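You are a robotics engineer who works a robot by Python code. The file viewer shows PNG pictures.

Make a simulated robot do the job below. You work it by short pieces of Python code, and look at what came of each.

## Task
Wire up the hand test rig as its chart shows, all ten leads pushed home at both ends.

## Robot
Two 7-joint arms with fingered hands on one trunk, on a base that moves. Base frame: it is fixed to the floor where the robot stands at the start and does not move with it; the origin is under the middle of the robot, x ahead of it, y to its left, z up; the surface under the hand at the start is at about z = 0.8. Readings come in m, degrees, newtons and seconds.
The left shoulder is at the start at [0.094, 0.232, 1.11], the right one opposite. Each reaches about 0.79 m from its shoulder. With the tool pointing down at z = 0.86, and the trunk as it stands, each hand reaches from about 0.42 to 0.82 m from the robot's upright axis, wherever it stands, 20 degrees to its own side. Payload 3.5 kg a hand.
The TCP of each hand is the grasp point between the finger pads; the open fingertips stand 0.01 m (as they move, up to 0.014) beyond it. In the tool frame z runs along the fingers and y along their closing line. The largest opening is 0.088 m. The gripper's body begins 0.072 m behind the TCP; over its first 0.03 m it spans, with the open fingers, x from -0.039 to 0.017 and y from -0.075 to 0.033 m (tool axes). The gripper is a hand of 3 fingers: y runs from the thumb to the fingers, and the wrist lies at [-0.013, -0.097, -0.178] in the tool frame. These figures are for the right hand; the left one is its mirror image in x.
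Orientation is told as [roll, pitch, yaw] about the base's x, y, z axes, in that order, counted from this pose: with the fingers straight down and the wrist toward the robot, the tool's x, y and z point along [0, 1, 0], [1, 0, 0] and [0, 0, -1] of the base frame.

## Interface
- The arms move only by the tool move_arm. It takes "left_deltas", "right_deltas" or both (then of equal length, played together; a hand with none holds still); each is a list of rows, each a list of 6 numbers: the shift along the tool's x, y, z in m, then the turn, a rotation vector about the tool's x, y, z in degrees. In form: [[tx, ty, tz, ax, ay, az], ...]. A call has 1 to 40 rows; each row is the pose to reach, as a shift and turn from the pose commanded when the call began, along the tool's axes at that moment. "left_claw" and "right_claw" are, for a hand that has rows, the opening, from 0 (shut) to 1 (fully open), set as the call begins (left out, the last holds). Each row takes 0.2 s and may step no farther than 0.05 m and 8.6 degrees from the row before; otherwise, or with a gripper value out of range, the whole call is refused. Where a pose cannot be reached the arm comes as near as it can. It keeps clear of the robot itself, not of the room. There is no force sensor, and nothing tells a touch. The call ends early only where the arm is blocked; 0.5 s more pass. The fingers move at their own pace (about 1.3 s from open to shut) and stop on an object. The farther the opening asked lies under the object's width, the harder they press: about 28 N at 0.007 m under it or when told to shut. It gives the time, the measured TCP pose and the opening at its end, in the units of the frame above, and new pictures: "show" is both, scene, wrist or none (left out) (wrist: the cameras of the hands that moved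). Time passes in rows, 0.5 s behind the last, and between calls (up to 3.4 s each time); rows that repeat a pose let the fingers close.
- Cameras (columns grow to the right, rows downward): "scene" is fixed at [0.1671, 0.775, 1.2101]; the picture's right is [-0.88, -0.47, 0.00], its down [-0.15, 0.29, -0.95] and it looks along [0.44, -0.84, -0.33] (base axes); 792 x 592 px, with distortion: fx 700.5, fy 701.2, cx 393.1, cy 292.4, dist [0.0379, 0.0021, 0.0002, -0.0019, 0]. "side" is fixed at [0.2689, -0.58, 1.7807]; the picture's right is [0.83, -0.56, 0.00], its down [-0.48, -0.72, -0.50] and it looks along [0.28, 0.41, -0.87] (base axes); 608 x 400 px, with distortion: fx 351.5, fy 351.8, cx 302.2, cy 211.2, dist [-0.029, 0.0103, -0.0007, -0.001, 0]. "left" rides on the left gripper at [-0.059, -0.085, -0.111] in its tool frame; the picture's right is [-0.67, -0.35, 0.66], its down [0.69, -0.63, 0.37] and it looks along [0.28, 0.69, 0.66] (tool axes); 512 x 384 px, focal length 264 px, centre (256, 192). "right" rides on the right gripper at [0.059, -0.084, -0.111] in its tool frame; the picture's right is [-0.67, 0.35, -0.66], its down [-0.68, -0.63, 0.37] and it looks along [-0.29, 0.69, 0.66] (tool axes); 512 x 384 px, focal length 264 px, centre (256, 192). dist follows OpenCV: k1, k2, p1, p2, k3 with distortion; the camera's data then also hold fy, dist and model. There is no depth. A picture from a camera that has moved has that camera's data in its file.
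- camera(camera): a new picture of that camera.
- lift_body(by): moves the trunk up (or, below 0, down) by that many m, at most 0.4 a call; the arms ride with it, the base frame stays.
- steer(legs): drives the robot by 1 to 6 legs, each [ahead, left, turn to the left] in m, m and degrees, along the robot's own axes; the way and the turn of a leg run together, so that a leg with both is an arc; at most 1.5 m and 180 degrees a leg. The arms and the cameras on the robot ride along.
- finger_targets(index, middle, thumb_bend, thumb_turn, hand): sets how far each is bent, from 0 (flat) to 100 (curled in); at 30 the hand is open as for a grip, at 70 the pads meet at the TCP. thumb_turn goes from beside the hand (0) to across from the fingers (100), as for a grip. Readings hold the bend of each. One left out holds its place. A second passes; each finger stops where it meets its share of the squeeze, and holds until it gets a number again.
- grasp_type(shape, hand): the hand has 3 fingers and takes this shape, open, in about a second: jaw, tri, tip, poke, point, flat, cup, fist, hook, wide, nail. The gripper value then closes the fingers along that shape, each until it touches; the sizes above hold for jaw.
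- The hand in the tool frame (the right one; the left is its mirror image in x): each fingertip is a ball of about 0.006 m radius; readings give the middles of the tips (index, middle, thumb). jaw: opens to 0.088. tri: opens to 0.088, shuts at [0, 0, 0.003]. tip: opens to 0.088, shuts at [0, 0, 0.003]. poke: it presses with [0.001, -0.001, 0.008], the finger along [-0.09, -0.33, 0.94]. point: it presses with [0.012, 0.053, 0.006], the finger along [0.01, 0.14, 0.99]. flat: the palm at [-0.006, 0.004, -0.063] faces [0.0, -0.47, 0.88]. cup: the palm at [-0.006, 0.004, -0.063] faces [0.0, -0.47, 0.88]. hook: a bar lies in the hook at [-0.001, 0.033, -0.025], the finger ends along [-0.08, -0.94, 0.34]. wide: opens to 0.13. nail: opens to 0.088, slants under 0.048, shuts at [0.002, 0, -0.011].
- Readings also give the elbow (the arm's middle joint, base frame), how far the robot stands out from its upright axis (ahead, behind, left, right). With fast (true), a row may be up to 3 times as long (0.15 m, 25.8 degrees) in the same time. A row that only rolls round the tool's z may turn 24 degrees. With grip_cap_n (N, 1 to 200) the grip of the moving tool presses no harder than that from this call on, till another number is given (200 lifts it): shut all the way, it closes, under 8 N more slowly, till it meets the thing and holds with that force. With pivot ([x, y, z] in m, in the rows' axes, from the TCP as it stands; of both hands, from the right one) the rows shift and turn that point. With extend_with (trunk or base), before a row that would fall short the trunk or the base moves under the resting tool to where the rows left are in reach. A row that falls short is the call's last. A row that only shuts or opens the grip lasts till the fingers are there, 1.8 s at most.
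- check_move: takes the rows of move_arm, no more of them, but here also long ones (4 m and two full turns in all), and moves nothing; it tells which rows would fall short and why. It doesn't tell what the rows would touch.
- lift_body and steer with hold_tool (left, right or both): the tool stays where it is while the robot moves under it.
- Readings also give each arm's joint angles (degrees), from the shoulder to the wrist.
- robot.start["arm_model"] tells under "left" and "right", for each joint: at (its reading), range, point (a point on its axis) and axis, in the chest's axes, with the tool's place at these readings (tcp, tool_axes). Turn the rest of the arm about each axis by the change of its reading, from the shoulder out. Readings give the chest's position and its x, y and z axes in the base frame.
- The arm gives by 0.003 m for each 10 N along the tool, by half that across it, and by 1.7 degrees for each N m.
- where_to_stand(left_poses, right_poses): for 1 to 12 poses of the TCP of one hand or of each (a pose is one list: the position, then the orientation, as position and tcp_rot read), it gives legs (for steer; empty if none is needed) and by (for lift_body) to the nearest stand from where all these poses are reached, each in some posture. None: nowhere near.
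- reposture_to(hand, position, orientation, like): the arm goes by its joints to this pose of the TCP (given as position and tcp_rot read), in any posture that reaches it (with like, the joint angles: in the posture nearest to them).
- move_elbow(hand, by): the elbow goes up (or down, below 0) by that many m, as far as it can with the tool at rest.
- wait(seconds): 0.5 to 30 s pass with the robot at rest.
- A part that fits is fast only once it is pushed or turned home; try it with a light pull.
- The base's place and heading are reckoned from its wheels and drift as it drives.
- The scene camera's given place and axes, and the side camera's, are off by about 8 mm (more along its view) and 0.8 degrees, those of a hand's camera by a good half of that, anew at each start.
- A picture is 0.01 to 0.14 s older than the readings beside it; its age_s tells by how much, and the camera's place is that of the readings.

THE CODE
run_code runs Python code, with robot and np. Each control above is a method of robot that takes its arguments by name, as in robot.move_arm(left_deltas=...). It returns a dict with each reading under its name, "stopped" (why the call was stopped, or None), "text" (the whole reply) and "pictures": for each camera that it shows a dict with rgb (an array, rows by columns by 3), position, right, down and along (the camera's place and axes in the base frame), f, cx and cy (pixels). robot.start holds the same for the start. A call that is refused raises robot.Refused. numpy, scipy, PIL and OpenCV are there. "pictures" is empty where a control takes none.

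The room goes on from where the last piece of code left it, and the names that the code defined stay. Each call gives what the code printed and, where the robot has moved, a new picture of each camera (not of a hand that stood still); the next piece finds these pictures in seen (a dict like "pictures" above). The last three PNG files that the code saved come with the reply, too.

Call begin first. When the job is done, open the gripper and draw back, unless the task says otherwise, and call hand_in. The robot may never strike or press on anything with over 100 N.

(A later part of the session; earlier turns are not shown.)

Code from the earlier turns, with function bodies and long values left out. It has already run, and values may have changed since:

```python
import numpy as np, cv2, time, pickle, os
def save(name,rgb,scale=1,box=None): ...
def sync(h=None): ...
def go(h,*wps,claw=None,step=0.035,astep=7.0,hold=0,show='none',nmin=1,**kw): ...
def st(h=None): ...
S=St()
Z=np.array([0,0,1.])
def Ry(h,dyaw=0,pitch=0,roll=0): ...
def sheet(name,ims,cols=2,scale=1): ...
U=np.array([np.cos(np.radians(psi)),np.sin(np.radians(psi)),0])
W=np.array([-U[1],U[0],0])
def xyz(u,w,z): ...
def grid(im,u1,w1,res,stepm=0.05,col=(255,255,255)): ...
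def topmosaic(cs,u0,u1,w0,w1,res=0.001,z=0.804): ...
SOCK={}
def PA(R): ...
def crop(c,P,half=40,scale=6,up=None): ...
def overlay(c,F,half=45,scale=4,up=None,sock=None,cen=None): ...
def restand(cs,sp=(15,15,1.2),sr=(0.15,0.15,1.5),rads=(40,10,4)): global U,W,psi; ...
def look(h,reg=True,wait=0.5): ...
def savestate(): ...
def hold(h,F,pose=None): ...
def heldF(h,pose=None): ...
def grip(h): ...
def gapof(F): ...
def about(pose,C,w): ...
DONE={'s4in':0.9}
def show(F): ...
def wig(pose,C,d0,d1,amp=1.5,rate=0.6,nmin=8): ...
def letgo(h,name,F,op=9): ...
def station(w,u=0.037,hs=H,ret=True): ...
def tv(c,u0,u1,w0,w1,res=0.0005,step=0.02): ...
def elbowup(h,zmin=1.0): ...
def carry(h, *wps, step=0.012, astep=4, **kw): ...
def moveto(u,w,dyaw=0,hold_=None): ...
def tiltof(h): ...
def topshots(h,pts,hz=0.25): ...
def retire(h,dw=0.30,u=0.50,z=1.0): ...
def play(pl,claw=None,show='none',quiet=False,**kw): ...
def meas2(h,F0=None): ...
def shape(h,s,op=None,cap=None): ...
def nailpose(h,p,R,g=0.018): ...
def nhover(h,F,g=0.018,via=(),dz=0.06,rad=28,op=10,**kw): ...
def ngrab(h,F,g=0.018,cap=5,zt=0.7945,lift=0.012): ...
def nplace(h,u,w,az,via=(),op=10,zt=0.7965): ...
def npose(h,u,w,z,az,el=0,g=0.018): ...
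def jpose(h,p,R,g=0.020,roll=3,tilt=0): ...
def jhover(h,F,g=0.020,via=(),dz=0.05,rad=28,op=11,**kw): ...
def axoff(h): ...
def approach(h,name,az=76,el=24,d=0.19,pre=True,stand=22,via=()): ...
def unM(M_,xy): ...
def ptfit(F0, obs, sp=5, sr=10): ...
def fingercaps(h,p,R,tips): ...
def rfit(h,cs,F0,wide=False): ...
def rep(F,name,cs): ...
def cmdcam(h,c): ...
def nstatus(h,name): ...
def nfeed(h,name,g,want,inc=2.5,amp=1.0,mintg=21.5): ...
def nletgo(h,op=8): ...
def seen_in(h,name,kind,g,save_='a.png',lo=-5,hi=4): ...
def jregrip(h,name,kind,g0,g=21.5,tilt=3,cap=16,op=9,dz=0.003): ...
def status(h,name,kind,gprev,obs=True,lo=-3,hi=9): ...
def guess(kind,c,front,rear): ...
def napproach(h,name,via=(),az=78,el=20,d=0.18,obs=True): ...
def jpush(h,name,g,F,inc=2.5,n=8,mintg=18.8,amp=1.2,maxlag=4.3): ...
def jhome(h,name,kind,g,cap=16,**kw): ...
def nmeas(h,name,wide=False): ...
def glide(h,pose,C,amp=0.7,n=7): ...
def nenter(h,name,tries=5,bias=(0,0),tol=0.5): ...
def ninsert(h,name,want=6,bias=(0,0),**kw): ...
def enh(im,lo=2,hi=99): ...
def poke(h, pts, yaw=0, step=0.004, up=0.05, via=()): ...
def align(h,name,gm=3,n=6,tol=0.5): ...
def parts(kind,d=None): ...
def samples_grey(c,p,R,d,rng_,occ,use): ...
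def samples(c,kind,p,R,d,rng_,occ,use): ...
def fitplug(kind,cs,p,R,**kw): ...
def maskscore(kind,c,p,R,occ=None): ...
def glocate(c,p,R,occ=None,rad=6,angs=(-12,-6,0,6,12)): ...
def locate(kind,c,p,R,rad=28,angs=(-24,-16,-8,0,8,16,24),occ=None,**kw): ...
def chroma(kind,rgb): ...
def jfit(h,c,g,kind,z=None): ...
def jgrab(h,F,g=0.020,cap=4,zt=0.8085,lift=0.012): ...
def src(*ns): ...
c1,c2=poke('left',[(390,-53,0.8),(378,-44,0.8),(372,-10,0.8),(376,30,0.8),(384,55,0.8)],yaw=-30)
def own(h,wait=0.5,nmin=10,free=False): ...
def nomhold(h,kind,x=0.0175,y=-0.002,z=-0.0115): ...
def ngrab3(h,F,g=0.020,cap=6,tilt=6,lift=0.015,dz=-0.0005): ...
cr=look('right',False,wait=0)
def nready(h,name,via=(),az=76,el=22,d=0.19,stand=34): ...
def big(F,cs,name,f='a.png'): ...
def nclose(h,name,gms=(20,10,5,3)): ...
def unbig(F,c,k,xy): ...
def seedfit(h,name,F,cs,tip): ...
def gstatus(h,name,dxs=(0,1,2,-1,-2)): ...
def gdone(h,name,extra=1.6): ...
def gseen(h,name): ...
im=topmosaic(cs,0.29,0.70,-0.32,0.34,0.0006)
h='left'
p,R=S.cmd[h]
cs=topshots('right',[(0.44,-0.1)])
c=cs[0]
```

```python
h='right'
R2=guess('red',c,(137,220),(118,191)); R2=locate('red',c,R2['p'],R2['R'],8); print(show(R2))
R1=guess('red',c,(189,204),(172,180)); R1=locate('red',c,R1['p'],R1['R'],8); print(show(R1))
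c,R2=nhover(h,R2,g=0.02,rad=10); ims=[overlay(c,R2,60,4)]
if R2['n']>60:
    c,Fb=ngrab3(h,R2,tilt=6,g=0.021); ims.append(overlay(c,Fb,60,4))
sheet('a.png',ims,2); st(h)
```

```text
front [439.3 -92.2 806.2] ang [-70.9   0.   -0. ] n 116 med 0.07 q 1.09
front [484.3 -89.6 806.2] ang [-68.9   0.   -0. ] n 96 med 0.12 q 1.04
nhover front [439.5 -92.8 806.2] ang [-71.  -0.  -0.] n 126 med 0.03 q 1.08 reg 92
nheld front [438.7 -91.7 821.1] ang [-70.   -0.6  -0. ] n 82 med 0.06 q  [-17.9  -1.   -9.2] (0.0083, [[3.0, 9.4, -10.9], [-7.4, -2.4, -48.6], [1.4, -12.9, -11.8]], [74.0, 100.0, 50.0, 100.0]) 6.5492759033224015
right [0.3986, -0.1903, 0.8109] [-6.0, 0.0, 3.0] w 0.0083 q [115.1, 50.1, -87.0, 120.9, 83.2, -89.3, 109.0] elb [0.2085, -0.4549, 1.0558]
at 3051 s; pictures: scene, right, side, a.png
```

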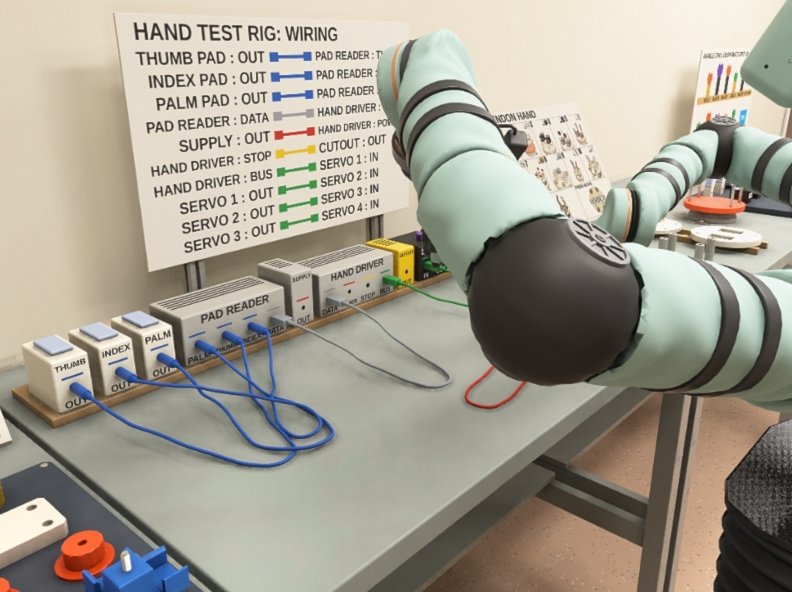

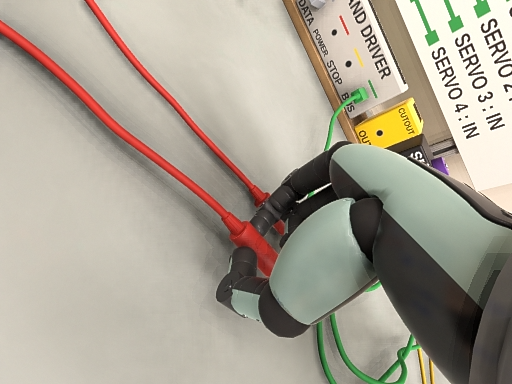

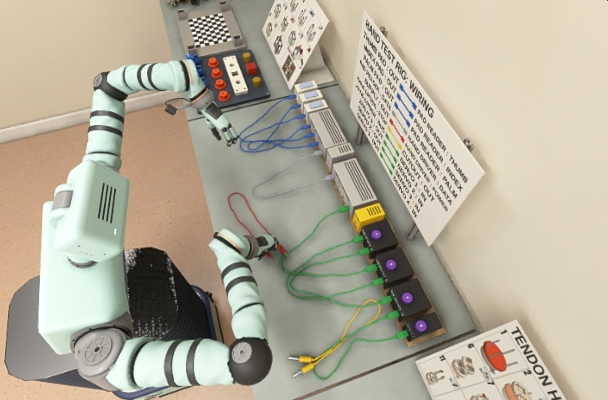

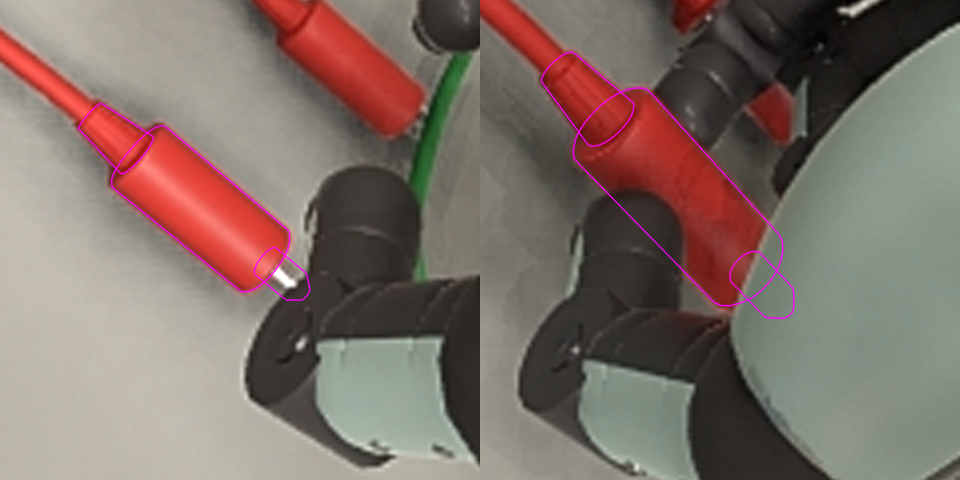

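```python
carry(h,(445,-85,870,-65),(520,-20,900,-30),(560,30,900,-12))
elbowup('left',1.08); elbowup('right',1.04); moveto(0.035,0.10,hold_='right')
restand([look('left',False),look('right',False,wait=0)]); sync()
name='supply'; S.roll=-8
F,cs=nready(h,name,via=[(600,140,880,0)],az=79,el=23)
```

```text
elbow right 1.0191 -> 1.0533 None
base [ 0.039  0.1   -0.665]
restand {'n': 37, 'med': 0.11, 'dx': array([-0.76,  0.11, -0.77, -0.02,  0.06,  0.03]), 'sd': array([0.67, 1.28, 0.64, 0.12, 0.12, 0.14])}
restand {'n': 37, 'med': 0.06, 'dx': array([-1.55, -3.11,  1.25, -0.02, -0.06,  0.29]), 'sd': array([0.9 , 1.99, 0.58, 0.11, 0.13, 0.41])}
 reg [32, 31] n 115 inl 93 tip [-32.46   2.52   2.35] ang [ 2.9  4.7 -8. ] voff [0.2 0.2]
obs [668. 362. 930.] tilt 1.5 [-18.1  -0.6 -11.1] 0.008
at 3076 s; pictures: scene, right, left, side, a.png
```

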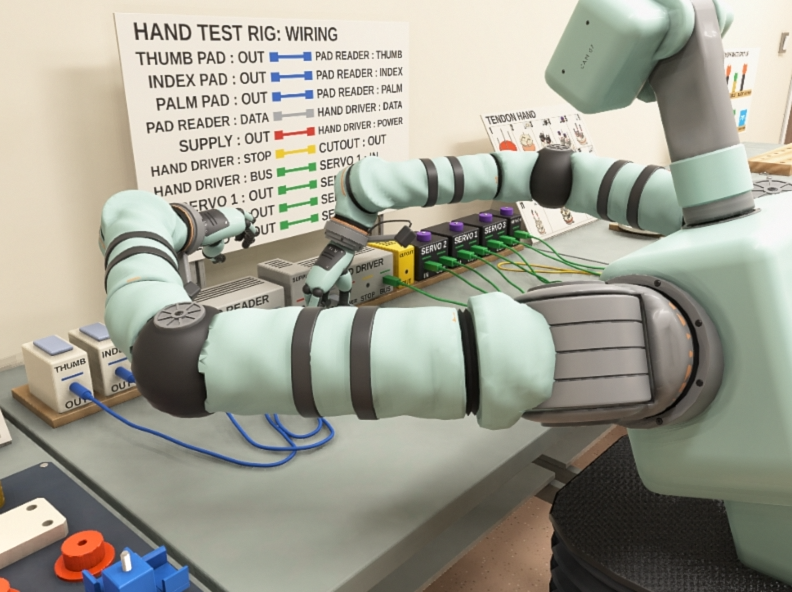

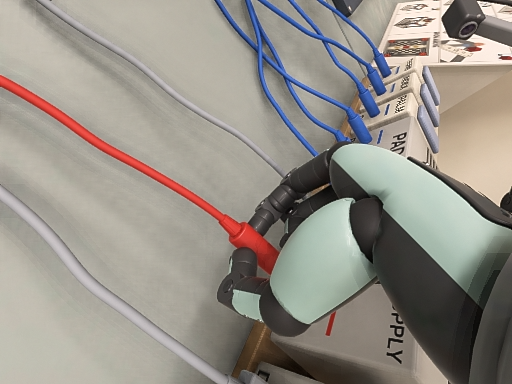

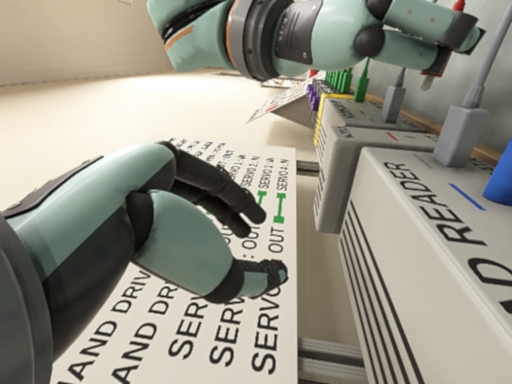

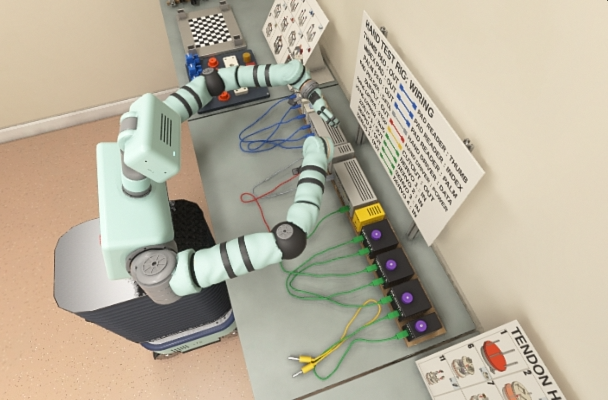

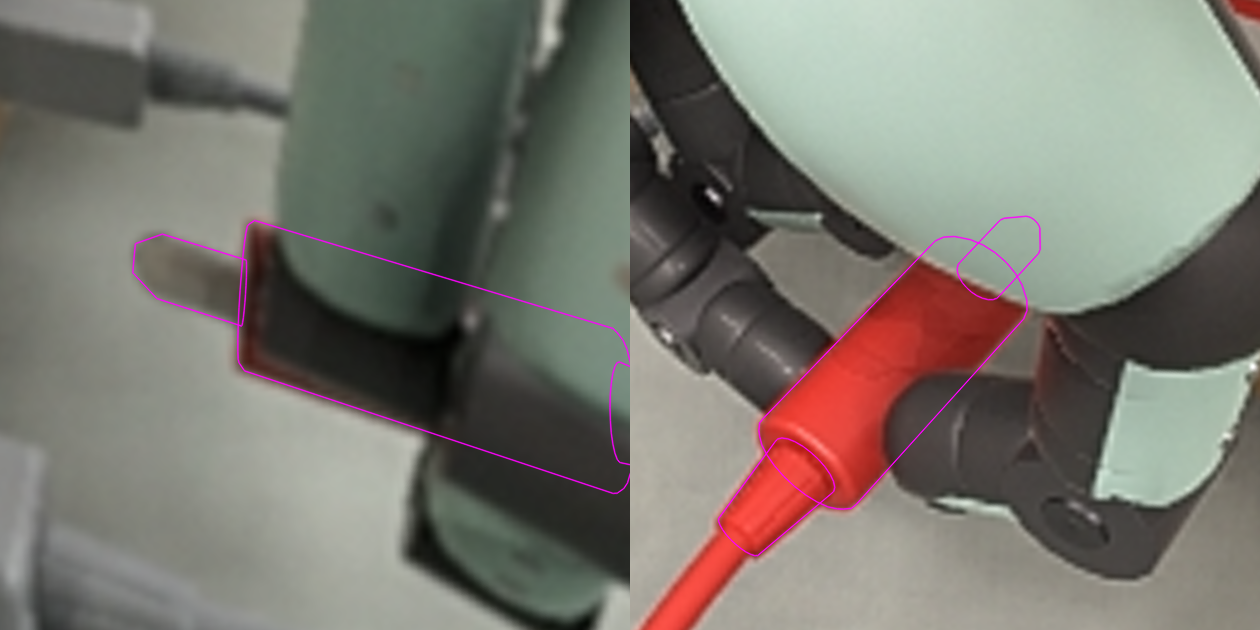

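```python
F,cs=nclose(h,name); save('b.png',enh(crop(cs[1],xyz(*SOCK[name])-U*0.006,24,15,Z)[0]))
```

```text
reg [34, 28] n 102 inl 90 tip [-20.65  -0.1    0.19] ang [ 0.2  1.1 -8.2] voff [0.1 0.1]
 reg [29, 29] n 107 inl 88 tip [-10.27  -1.83  -0.29] ang [-3.2 -0.7 -7.7] voff [0.1 0.2]
 reg [27, 28] n 106 inl 90 tip [-4.29 -0.69 -0.04] ang [-0.6  0.8 -7.8] voff [0.4 0.4]
 reg [25, 27] n 112 inl 95 tip [-2.4   1.76  1.87] ang [ 3.4  0.6 -7.7] voff [0.2 0.2]
tilt -0.1 [-18.2  -0.4 -11.9] 0.008
at 3082 s; pictures: scene, right, side, a.png, b.png
```

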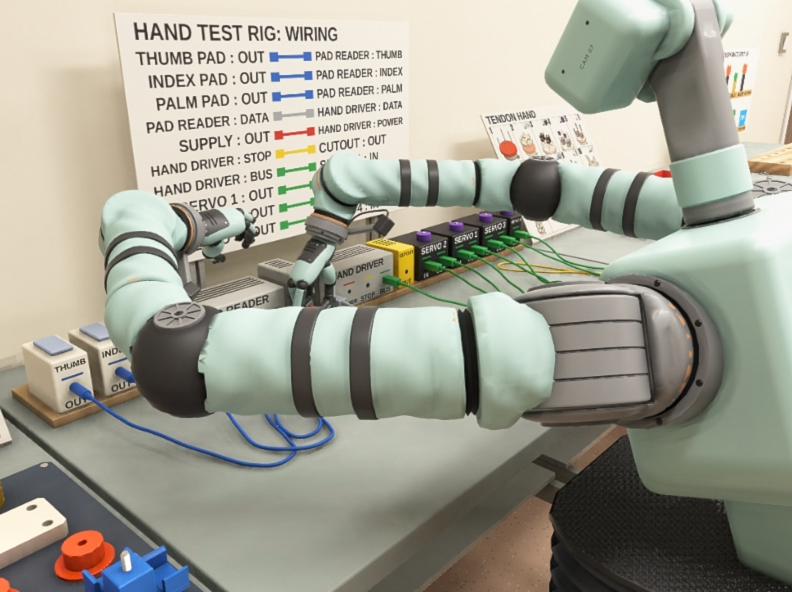

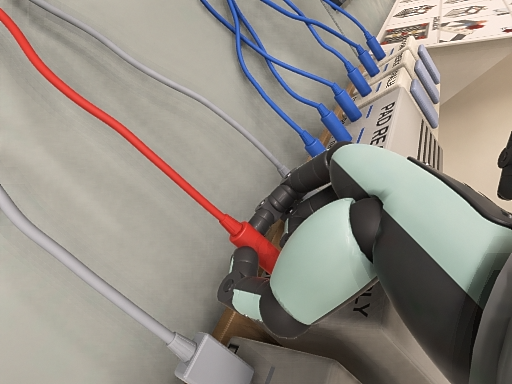

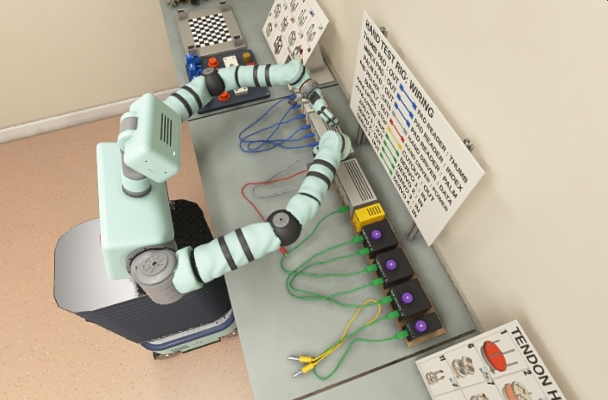

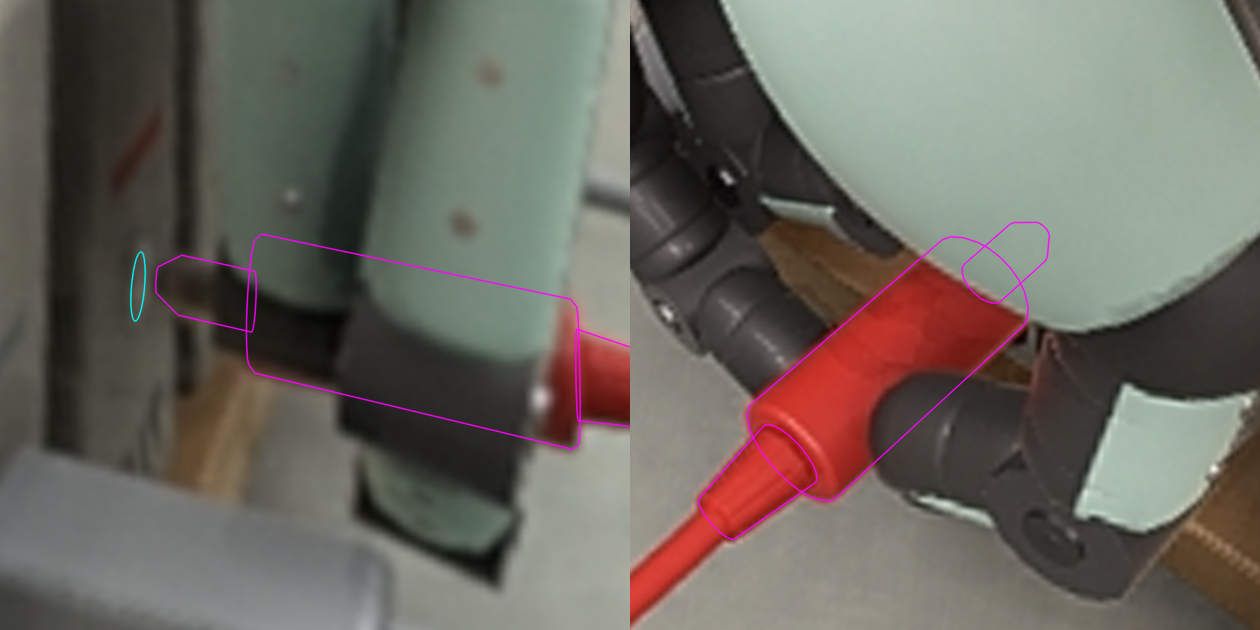

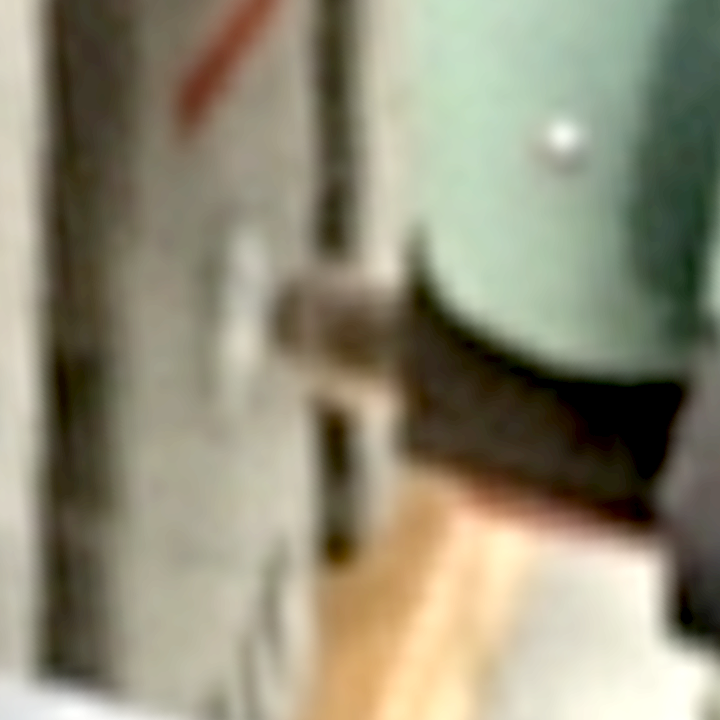

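```python
r=nenter(h,name,bias=(0.1,0.4),tries=4)
if r is not None:
    g,F,cs=nfeed(h,name,r[0],3.5,inc=2.0,mintg=22); print(g)
else: F,cs=nmeas(h,name)
big(F,cs,name)
```

```text
reg [32, 26] n 116 inl 98 tip [-3.36 -0.21  0.17] ang [-0.6 -0.1 -8. ] voff [0.1 0. ]
 tcp gap 26.5 e [-0.9  0.1  0.4] | plug gap 8.9 tip [0.6  0.06 0.65] ang [-0.6  0.7 -7.8] inl 100 inhand [-17.6  -0.7 -11.6] w 0.008
 tcp gap 23.9 e [ 1.4  0.5 -0.6] | plug gap 7.0 tip [2.47 0.33 0.22] ang [-0.9  0.6 -7.9] inl 106 inhand [-16.9  -1.  -11.8] w 0.008
 tcp gap 22.1 e [-0.1  0.5  0.5] | plug gap 6.0 tip [3.54 0.18 0.68] ang [-1.7 -0.3 -7.8] inl 118 inhand [-16.2  -1.5 -11.9] w 0.0081
6.0
at 3091 s; pictures: scene, right, side, a.png
```

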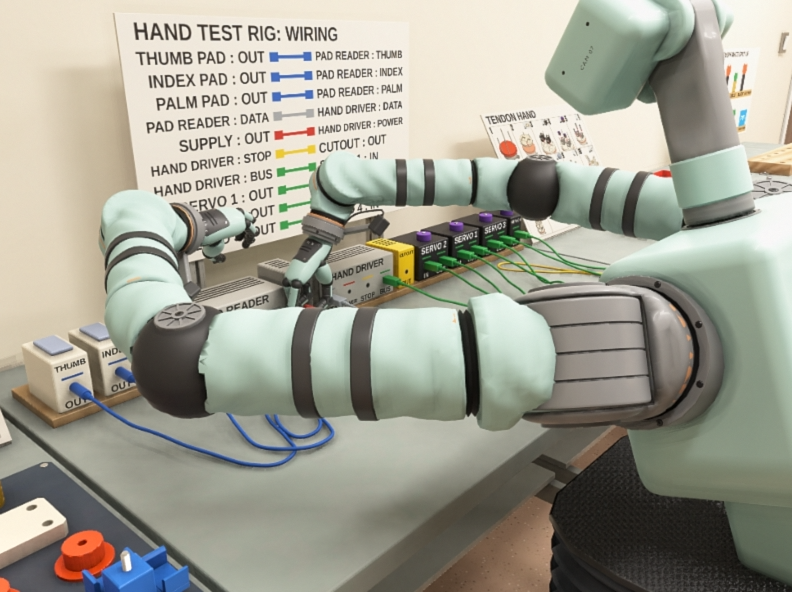

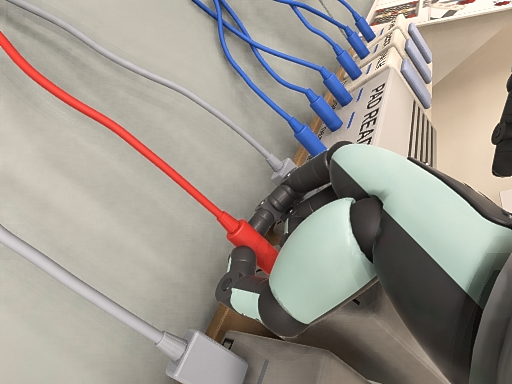

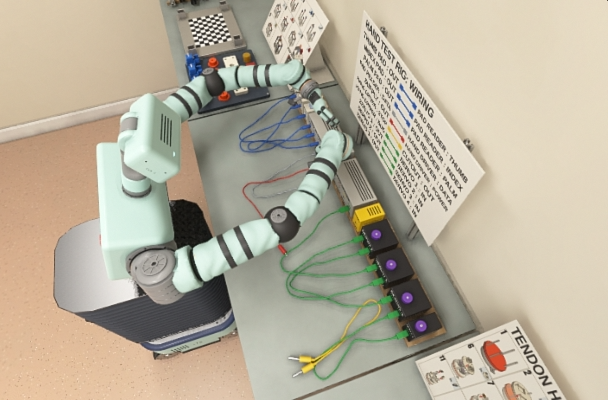

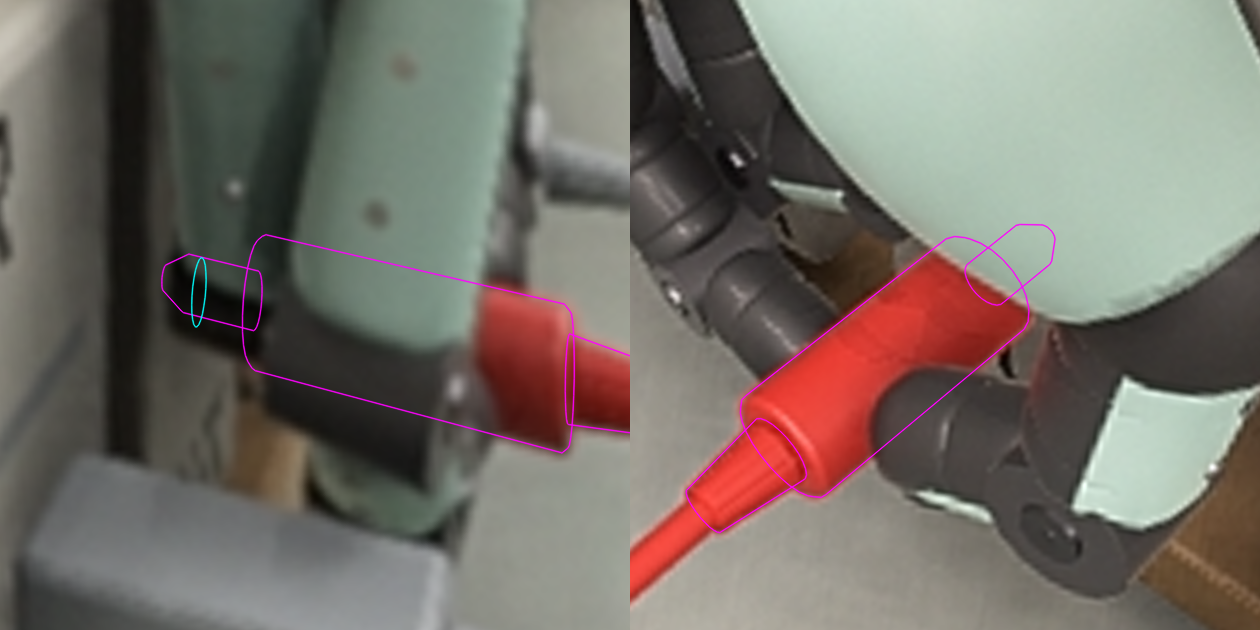

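```python
C=xyz(*SOCK[name])
code='''
def leanback(h,deg):
    tp,tR=S.cmd[h]; t=np.array(S.r[h+'_fingertips']); P=tp+tR@((t[0]+t[2])/2); F=heldF(h)
    ps=[about(S.cmd[h],P,-W*deg*k/5) for k in range(1,6)]; play({h:ps+[ps[-1]]}); hold(h,F)
'''
open('lib60.py','w').write(code); exec(code)
leanback(h,8); g,F,cs=nstatus(h,name); print(tiltof(h))
go(h,(None,None),claw=0,hold=4,grip_cap_n=12); g,F,cs=nstatus(h,name)
for k in range(3):
    if F['tg']<19.8 or g<3: break
    play({h:wig(S.cmd[h],C,0,min(1.6,F['tg']-19),1.0,nmin=7)}); g,F,cs=nstatus(h,name)
big(F,cs,name); print(grip(h))
```

```text
tcp gap 21.3 e [-0.8 -0.6  0. ] | plug gap 6.0 tip [ 3.47 -0.29  0.84] ang [-1.7  0.5 -7.6] inl 93 inhand [-16.8  -0.9  -9.2] w 0.0081
7.544372599721279
 tcp gap 21.3 e [ 0.   0.  -0.2] | plug gap 6.1 tip [ 3.42 -0.57  1.06] ang [-2.   0.5 -7.6] inl 92 inhand [-16.8  -1.2  -9.6] w 0.0074
 tcp gap 20.6 e [-1.  -0.4  0.4] | plug gap 5.9 tip [ 3.61 -1.02  1.7 ] ang [-2.   0.4 -7.8] inl 95 inhand [-16.4  -1.4  -9.9] w 0.0076
 tcp gap 19.2 e [-0.2  0.9 -0.2] | plug gap 5.2 tip [ 4.33 -0.58  1.24] ang [-3.1  0.5 -7.6] inl 101 inhand [-15.7  -1.6  -9.7] w 0.0076
(0.0076, [[3.5, 8.2, -11.4], [-7.4, -2.4, -48.6], [2.9, -12.5, -12.7]], [74.0, 100.0, 50.0, 100.0])
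at 3098 s; pictures: scene, right, side, a.png
```

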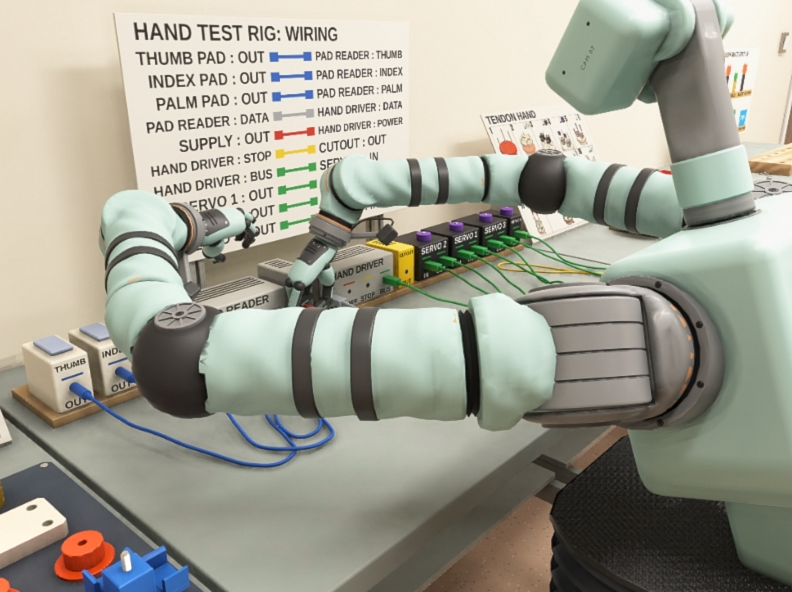

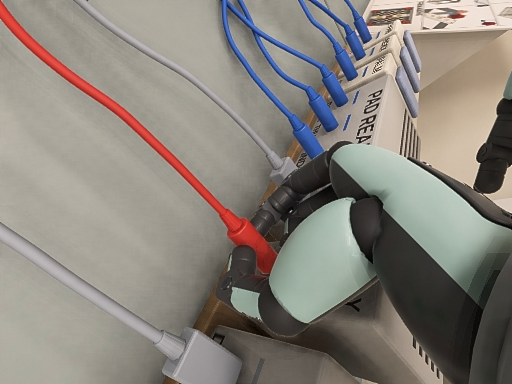

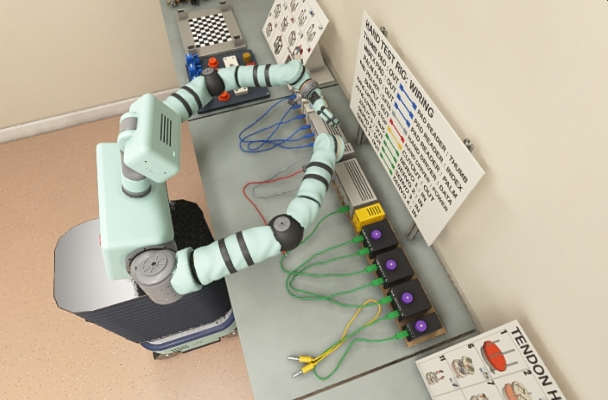

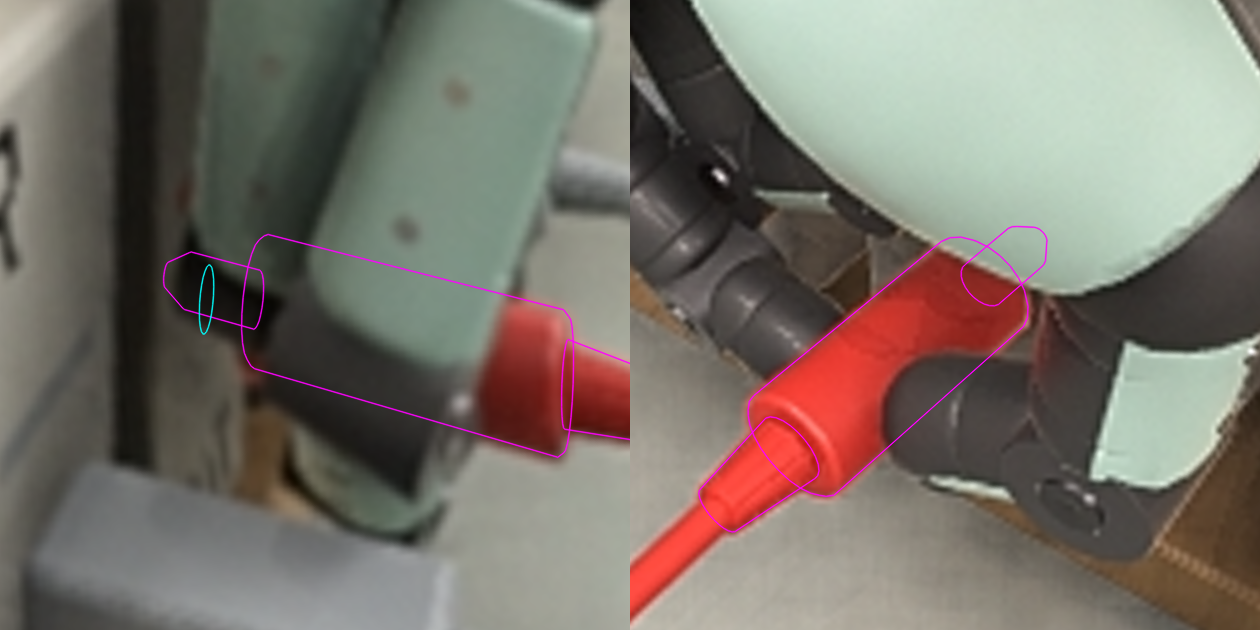

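```python
S.roll=0
go(h,(S.cmd[h][0]-Z*0.0005,None),hold=1)
nletgo(h); F,cs=seen_in(h,name,'red',round(g),save_='b.png'); g=gapof(F)
```

```text
SEEN supply front [710.  158.6 840.4] ang [ 2.7  3.  -0.1] n 156 med 0.20 q  gap 4.8 tip [4.64 1.84 1.17] [30, 0]
at 3104 s; pictures: scene, right, side, b.png
```

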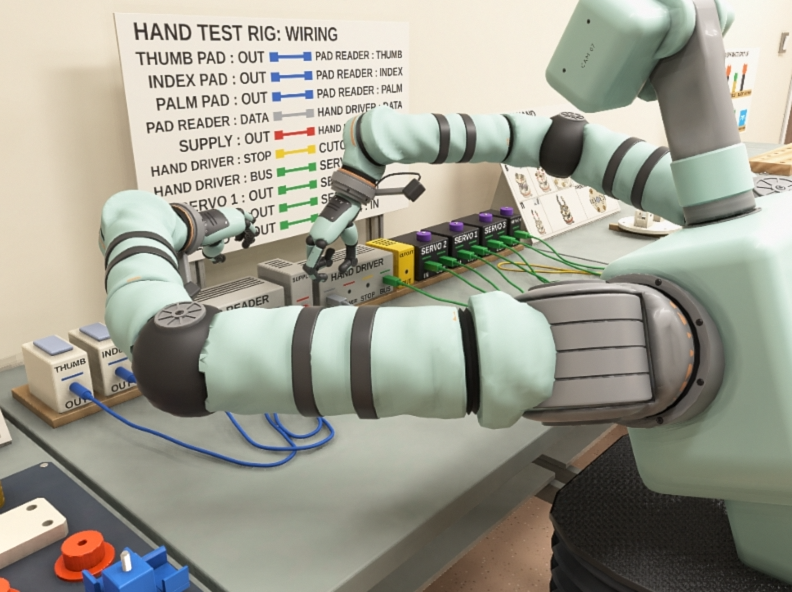

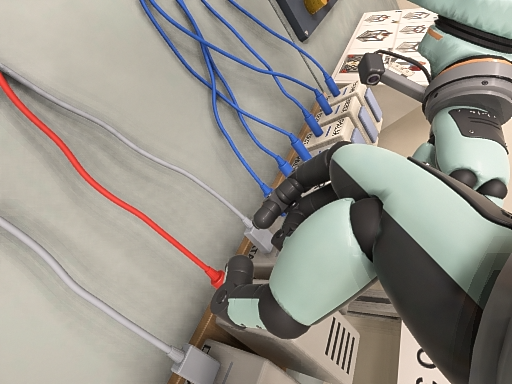

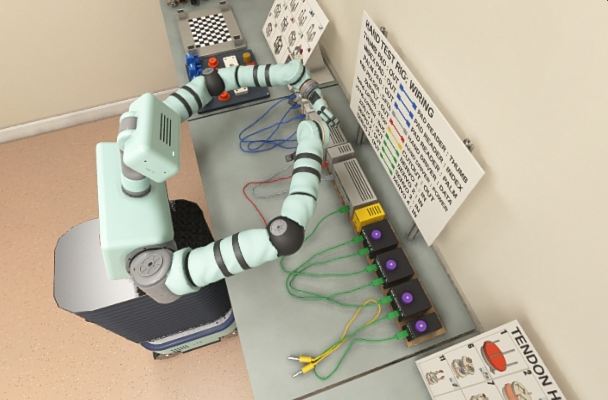

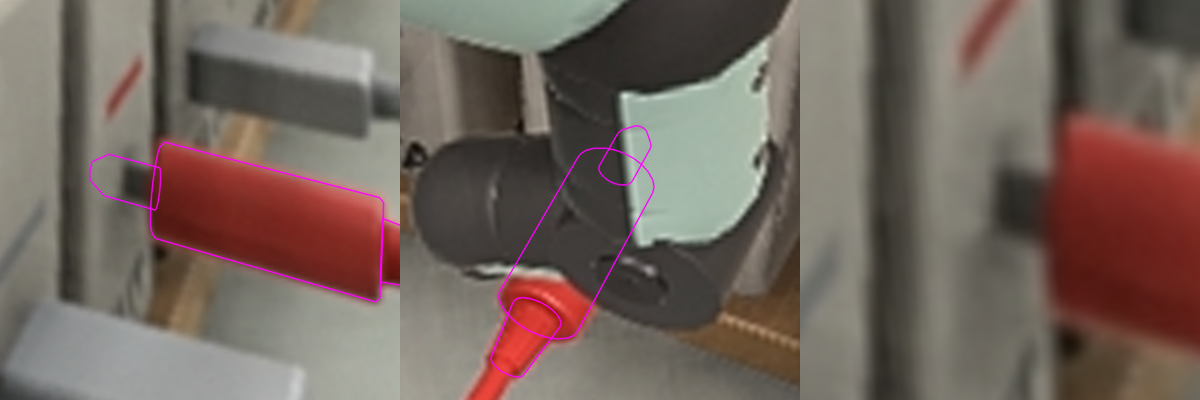

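```python
F,cs=jhome(h,name,'red',g); print(DONE); savestate()
```

```text
regrip e (array([ 1.1, -0.1,  0.1]), array([-0.06, -0.05, -0.03]))
 tcp gap 26.7 lag [-0.4 -1.   0.5] | plug gap 4.8 off [ 0.3 -0.3] ang [ 2.5  1.7 -0. ] n 83 w 0.008 reg [19, 29]
 tcp gap 25.3 lag [-1.5  0.6  0.6] | plug gap 5.3 off [ 0.4 -0.3] ang [-0.5  1.2  0. ] n 83 w 0.0081 reg [22, 29]
 tcp gap 24.3 lag [-3.   1.   1.1] | plug gap 5.1 off [ 0.6 -0.3] ang [-1.4  0.7  0. ] n 90 w 0.0078 reg [22, 30]
 tcp gap 22.2 lag [-3.4  0.8  1.5] | plug gap 4.2 off [ 0.5 -0.5] ang [-1.   2.5  0. ] n 99 w 0.0084 reg [24, 26]
 tcp gap 19.0 lag [-2.1  0.5  2.2] | plug gap 4.0 off [ 0.5 -0.4] ang [-0.2  4.1  0. ] n 130 w 0.0083 reg [22, 25]
 tcp gap 17.5 lag [-1.2  0.6  2.1] | plug gap 3.7 off [ 0.2 -0.1] ang [ 1.4  1.7 -0. ] n 86 w 0.0085 reg [24, 25]
SEEN supply front [710.9 157.4 839.7] ang [-1.   4.2  0. ] n 187 med 0.12 q  gap 4.0 tip [5.47 0.05 0.67] [30, 14]
{'s4in': 0.4, 's3out': 0.5, 's3in': 0.6, 's2out': 0.1, 's1out': 0.6, 's2in': 0.5, 'thumb': 0.8, 'r_thumb': 0.6, 'r_palm': 0.7, 'palm': 0.6, 's1in': 0.5, 'bus': 0.5, 'r_index': 0.4, 'index': 0.6, 'd_data': 0.5, 'r_data': 1.0, 'supply': 4.0}
at 3134 s; pictures: scene, right, side, a.png
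```

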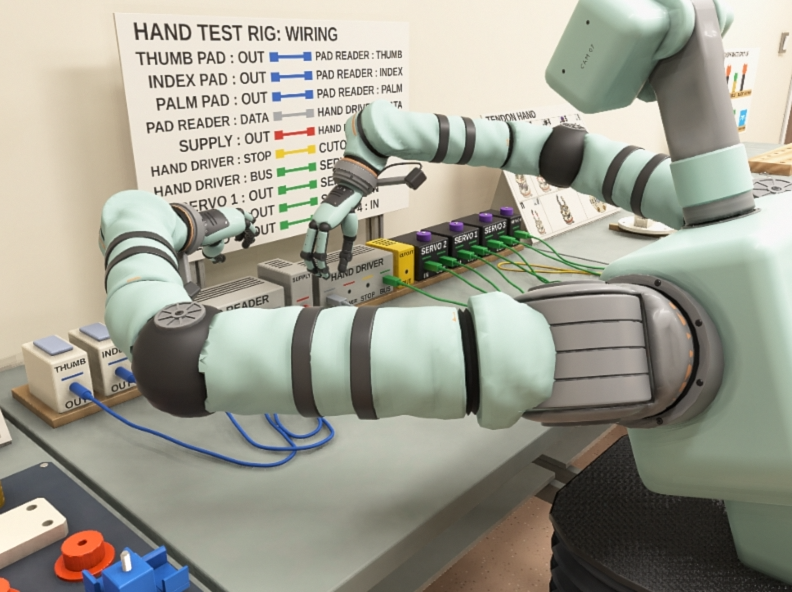

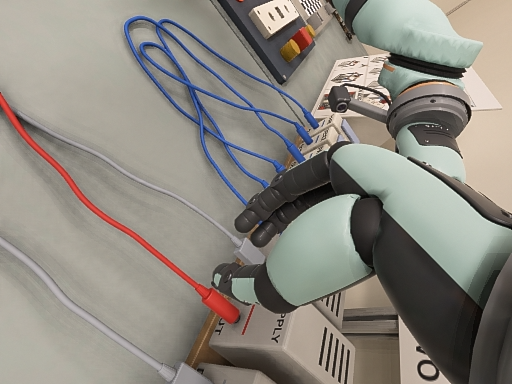

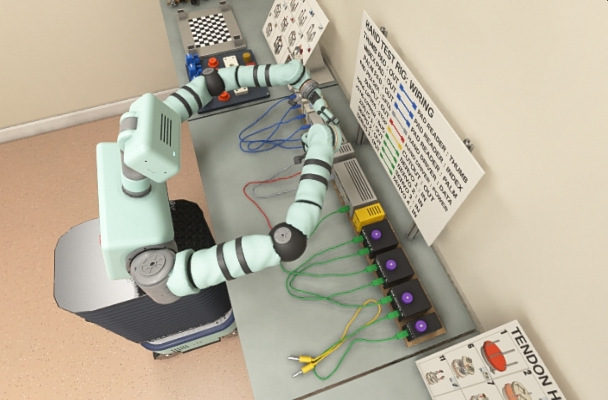

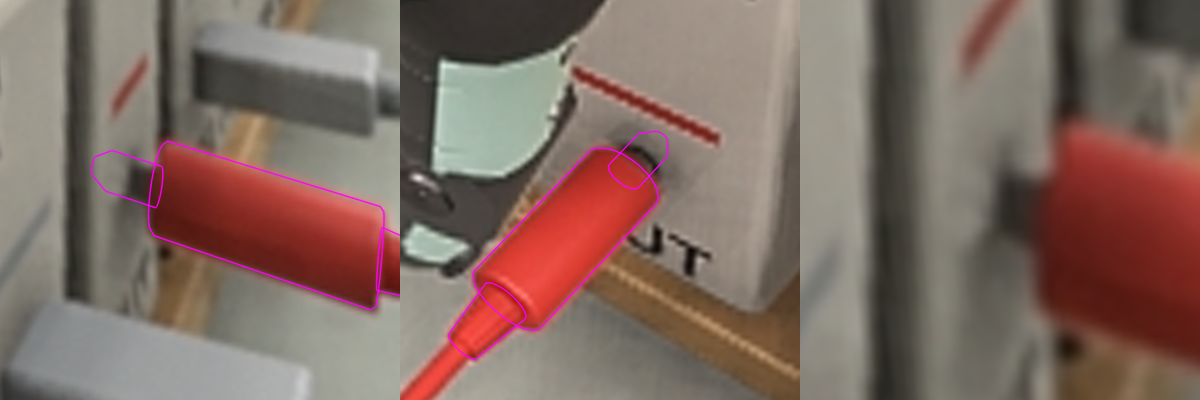

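```python
g,F,cs=jregrip(h,name,'red',4.0,g=22,cap=28,dz=0.0003); print(grip(h))
g,F,cs=jpush(h,name,g,F,inc=2.2,mintg=19.5,maxlag=5); print(grip(h)); big(F,[cs[0],cs[1]],name)
```

```text
regrip e (array([ 0.8, -0.4, -0.5]), array([-0.14, -0.01,  0.01]))
 tcp gap 25.8 lag [ 0.2  0.6 -0.5] | plug gap 5.0 off [0.2 0.1] ang [-0.3  0.6  0. ] n 69 w 0.0071 reg [21, 28]
(0.0071, [[6.4, 9.5, 3.3], [-10.8, 10.0, 2.8], [1.3, -9.3, 2.0]], [66.0, 66.0, 67.0, 100.0])
 tcp gap 24.8 lag [-1.   0.6 -0.2] | plug gap 5.2 off [0.1 0.3] ang [-0.6  0.3  0. ] n 72 w 0.0079 reg [23, 28]
 tcp gap 24.2 lag [-2.6  0.8  0. ] | plug gap 5.2 off [0.2 0.3] ang [-1.  -0.1 -0. ] n 75 w 0.0079 reg [25, 29]
 tcp gap 23.0 lag [-3.6  1.1  0.7] | plug gap 4.1 off [0.4 0.3] ang [-3.  -1.6 -0. ] n 88 w 0.0086 reg [25, 28]
 tcp gap 20.1 lag [-2.9  0.1  0.5] | plug gap 0.5 off [0.2 0.2] ang [-0.5 -1.4 -0. ] n 89 w 0.0084 reg [22, 25]
 tcp gap 19.7 lag [-3.7  0.1  0.4] | plug gap 0.4 off [0.2 0.2] ang [ 0.5 -0.7  0. ] n 89 w 0.0083 reg [22, 25]
(0.0083, [[4.2, 9.2, 2.7], [-8.2, 9.5, 2.6], [1.3, -10.5, 1.2]], [68.0, 67.0, 66.0, 100.0])
at 3154 s; pictures: scene, right, side, a.png
```

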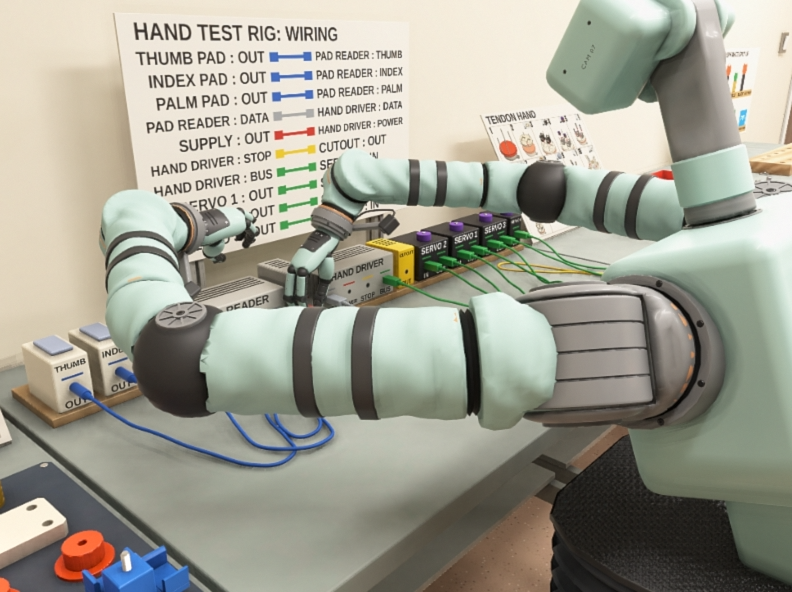

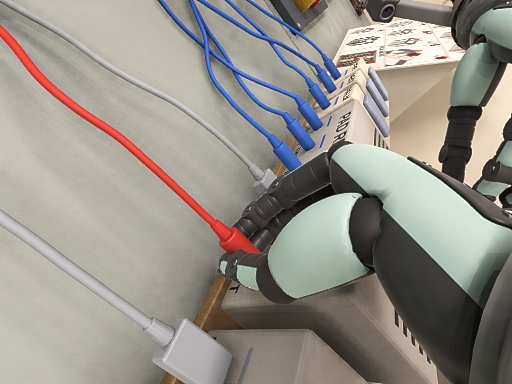

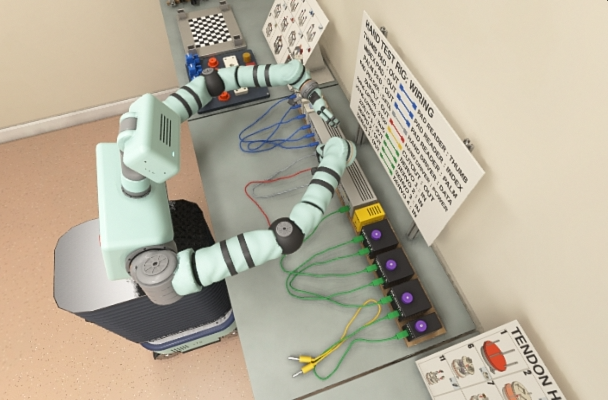

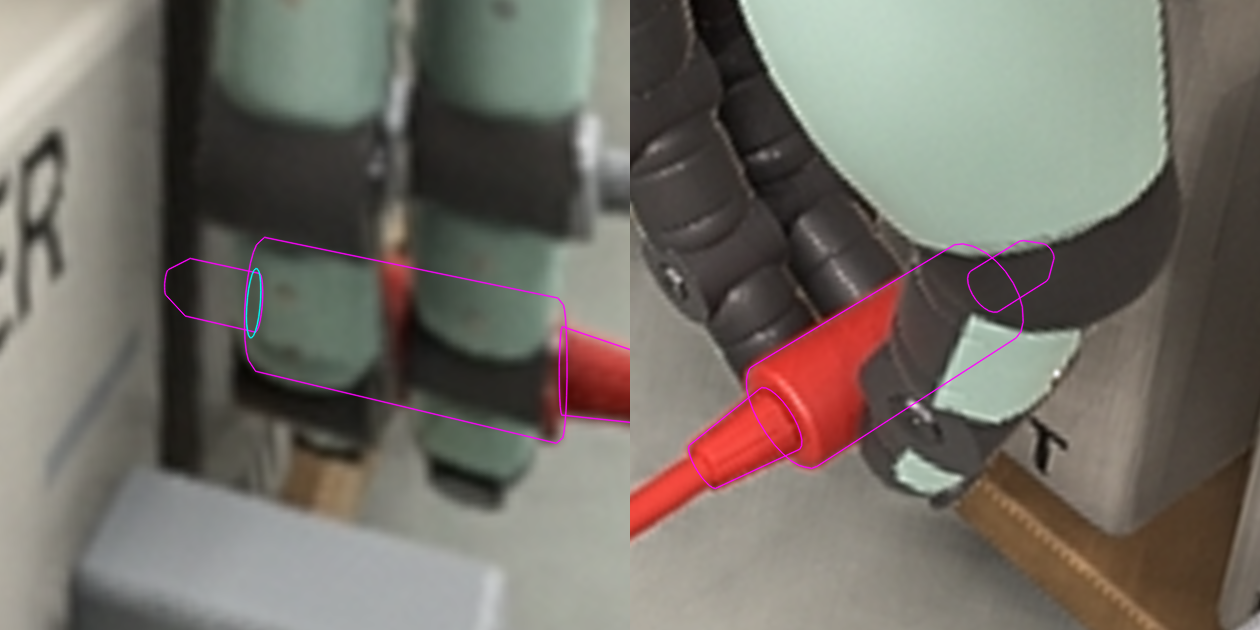

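```python
letgo(h,name,F); F,cs=seen_in(h,name,'red',1,lo=-4,hi=1); DONE[name]=gapof(F); savestate()
retire('right',0.27); retire('left',0.27)
cs=topshots('right',[(0.5,-0.04)]); c=cs[0]; print(c['reg'])
save('b.png',tv(c,0.34,0.7,-0.16,0.24,0.0005,0.02)); save('c.png',c['rgb'],2)
```

```text
SEEN supply front [714.8 157.1 840.2] ang [ 0.6 -0.   0. ] n 159 med 0.12 q  gap 0.1 tip [9.4  0.05 0.45] [31, 14]
{'n': 104, 'med': 0.06, 'dx': array([-1.9 ,  0.17,  0.84, -0.02,  0.07, -0.12]), 'sd': array([0.38, 0.38, 0.43, 0.04, 0.1 , 0.05])}
at 3171 s; pictures: scene, right, left, side, a.png, b.png, c.png
```

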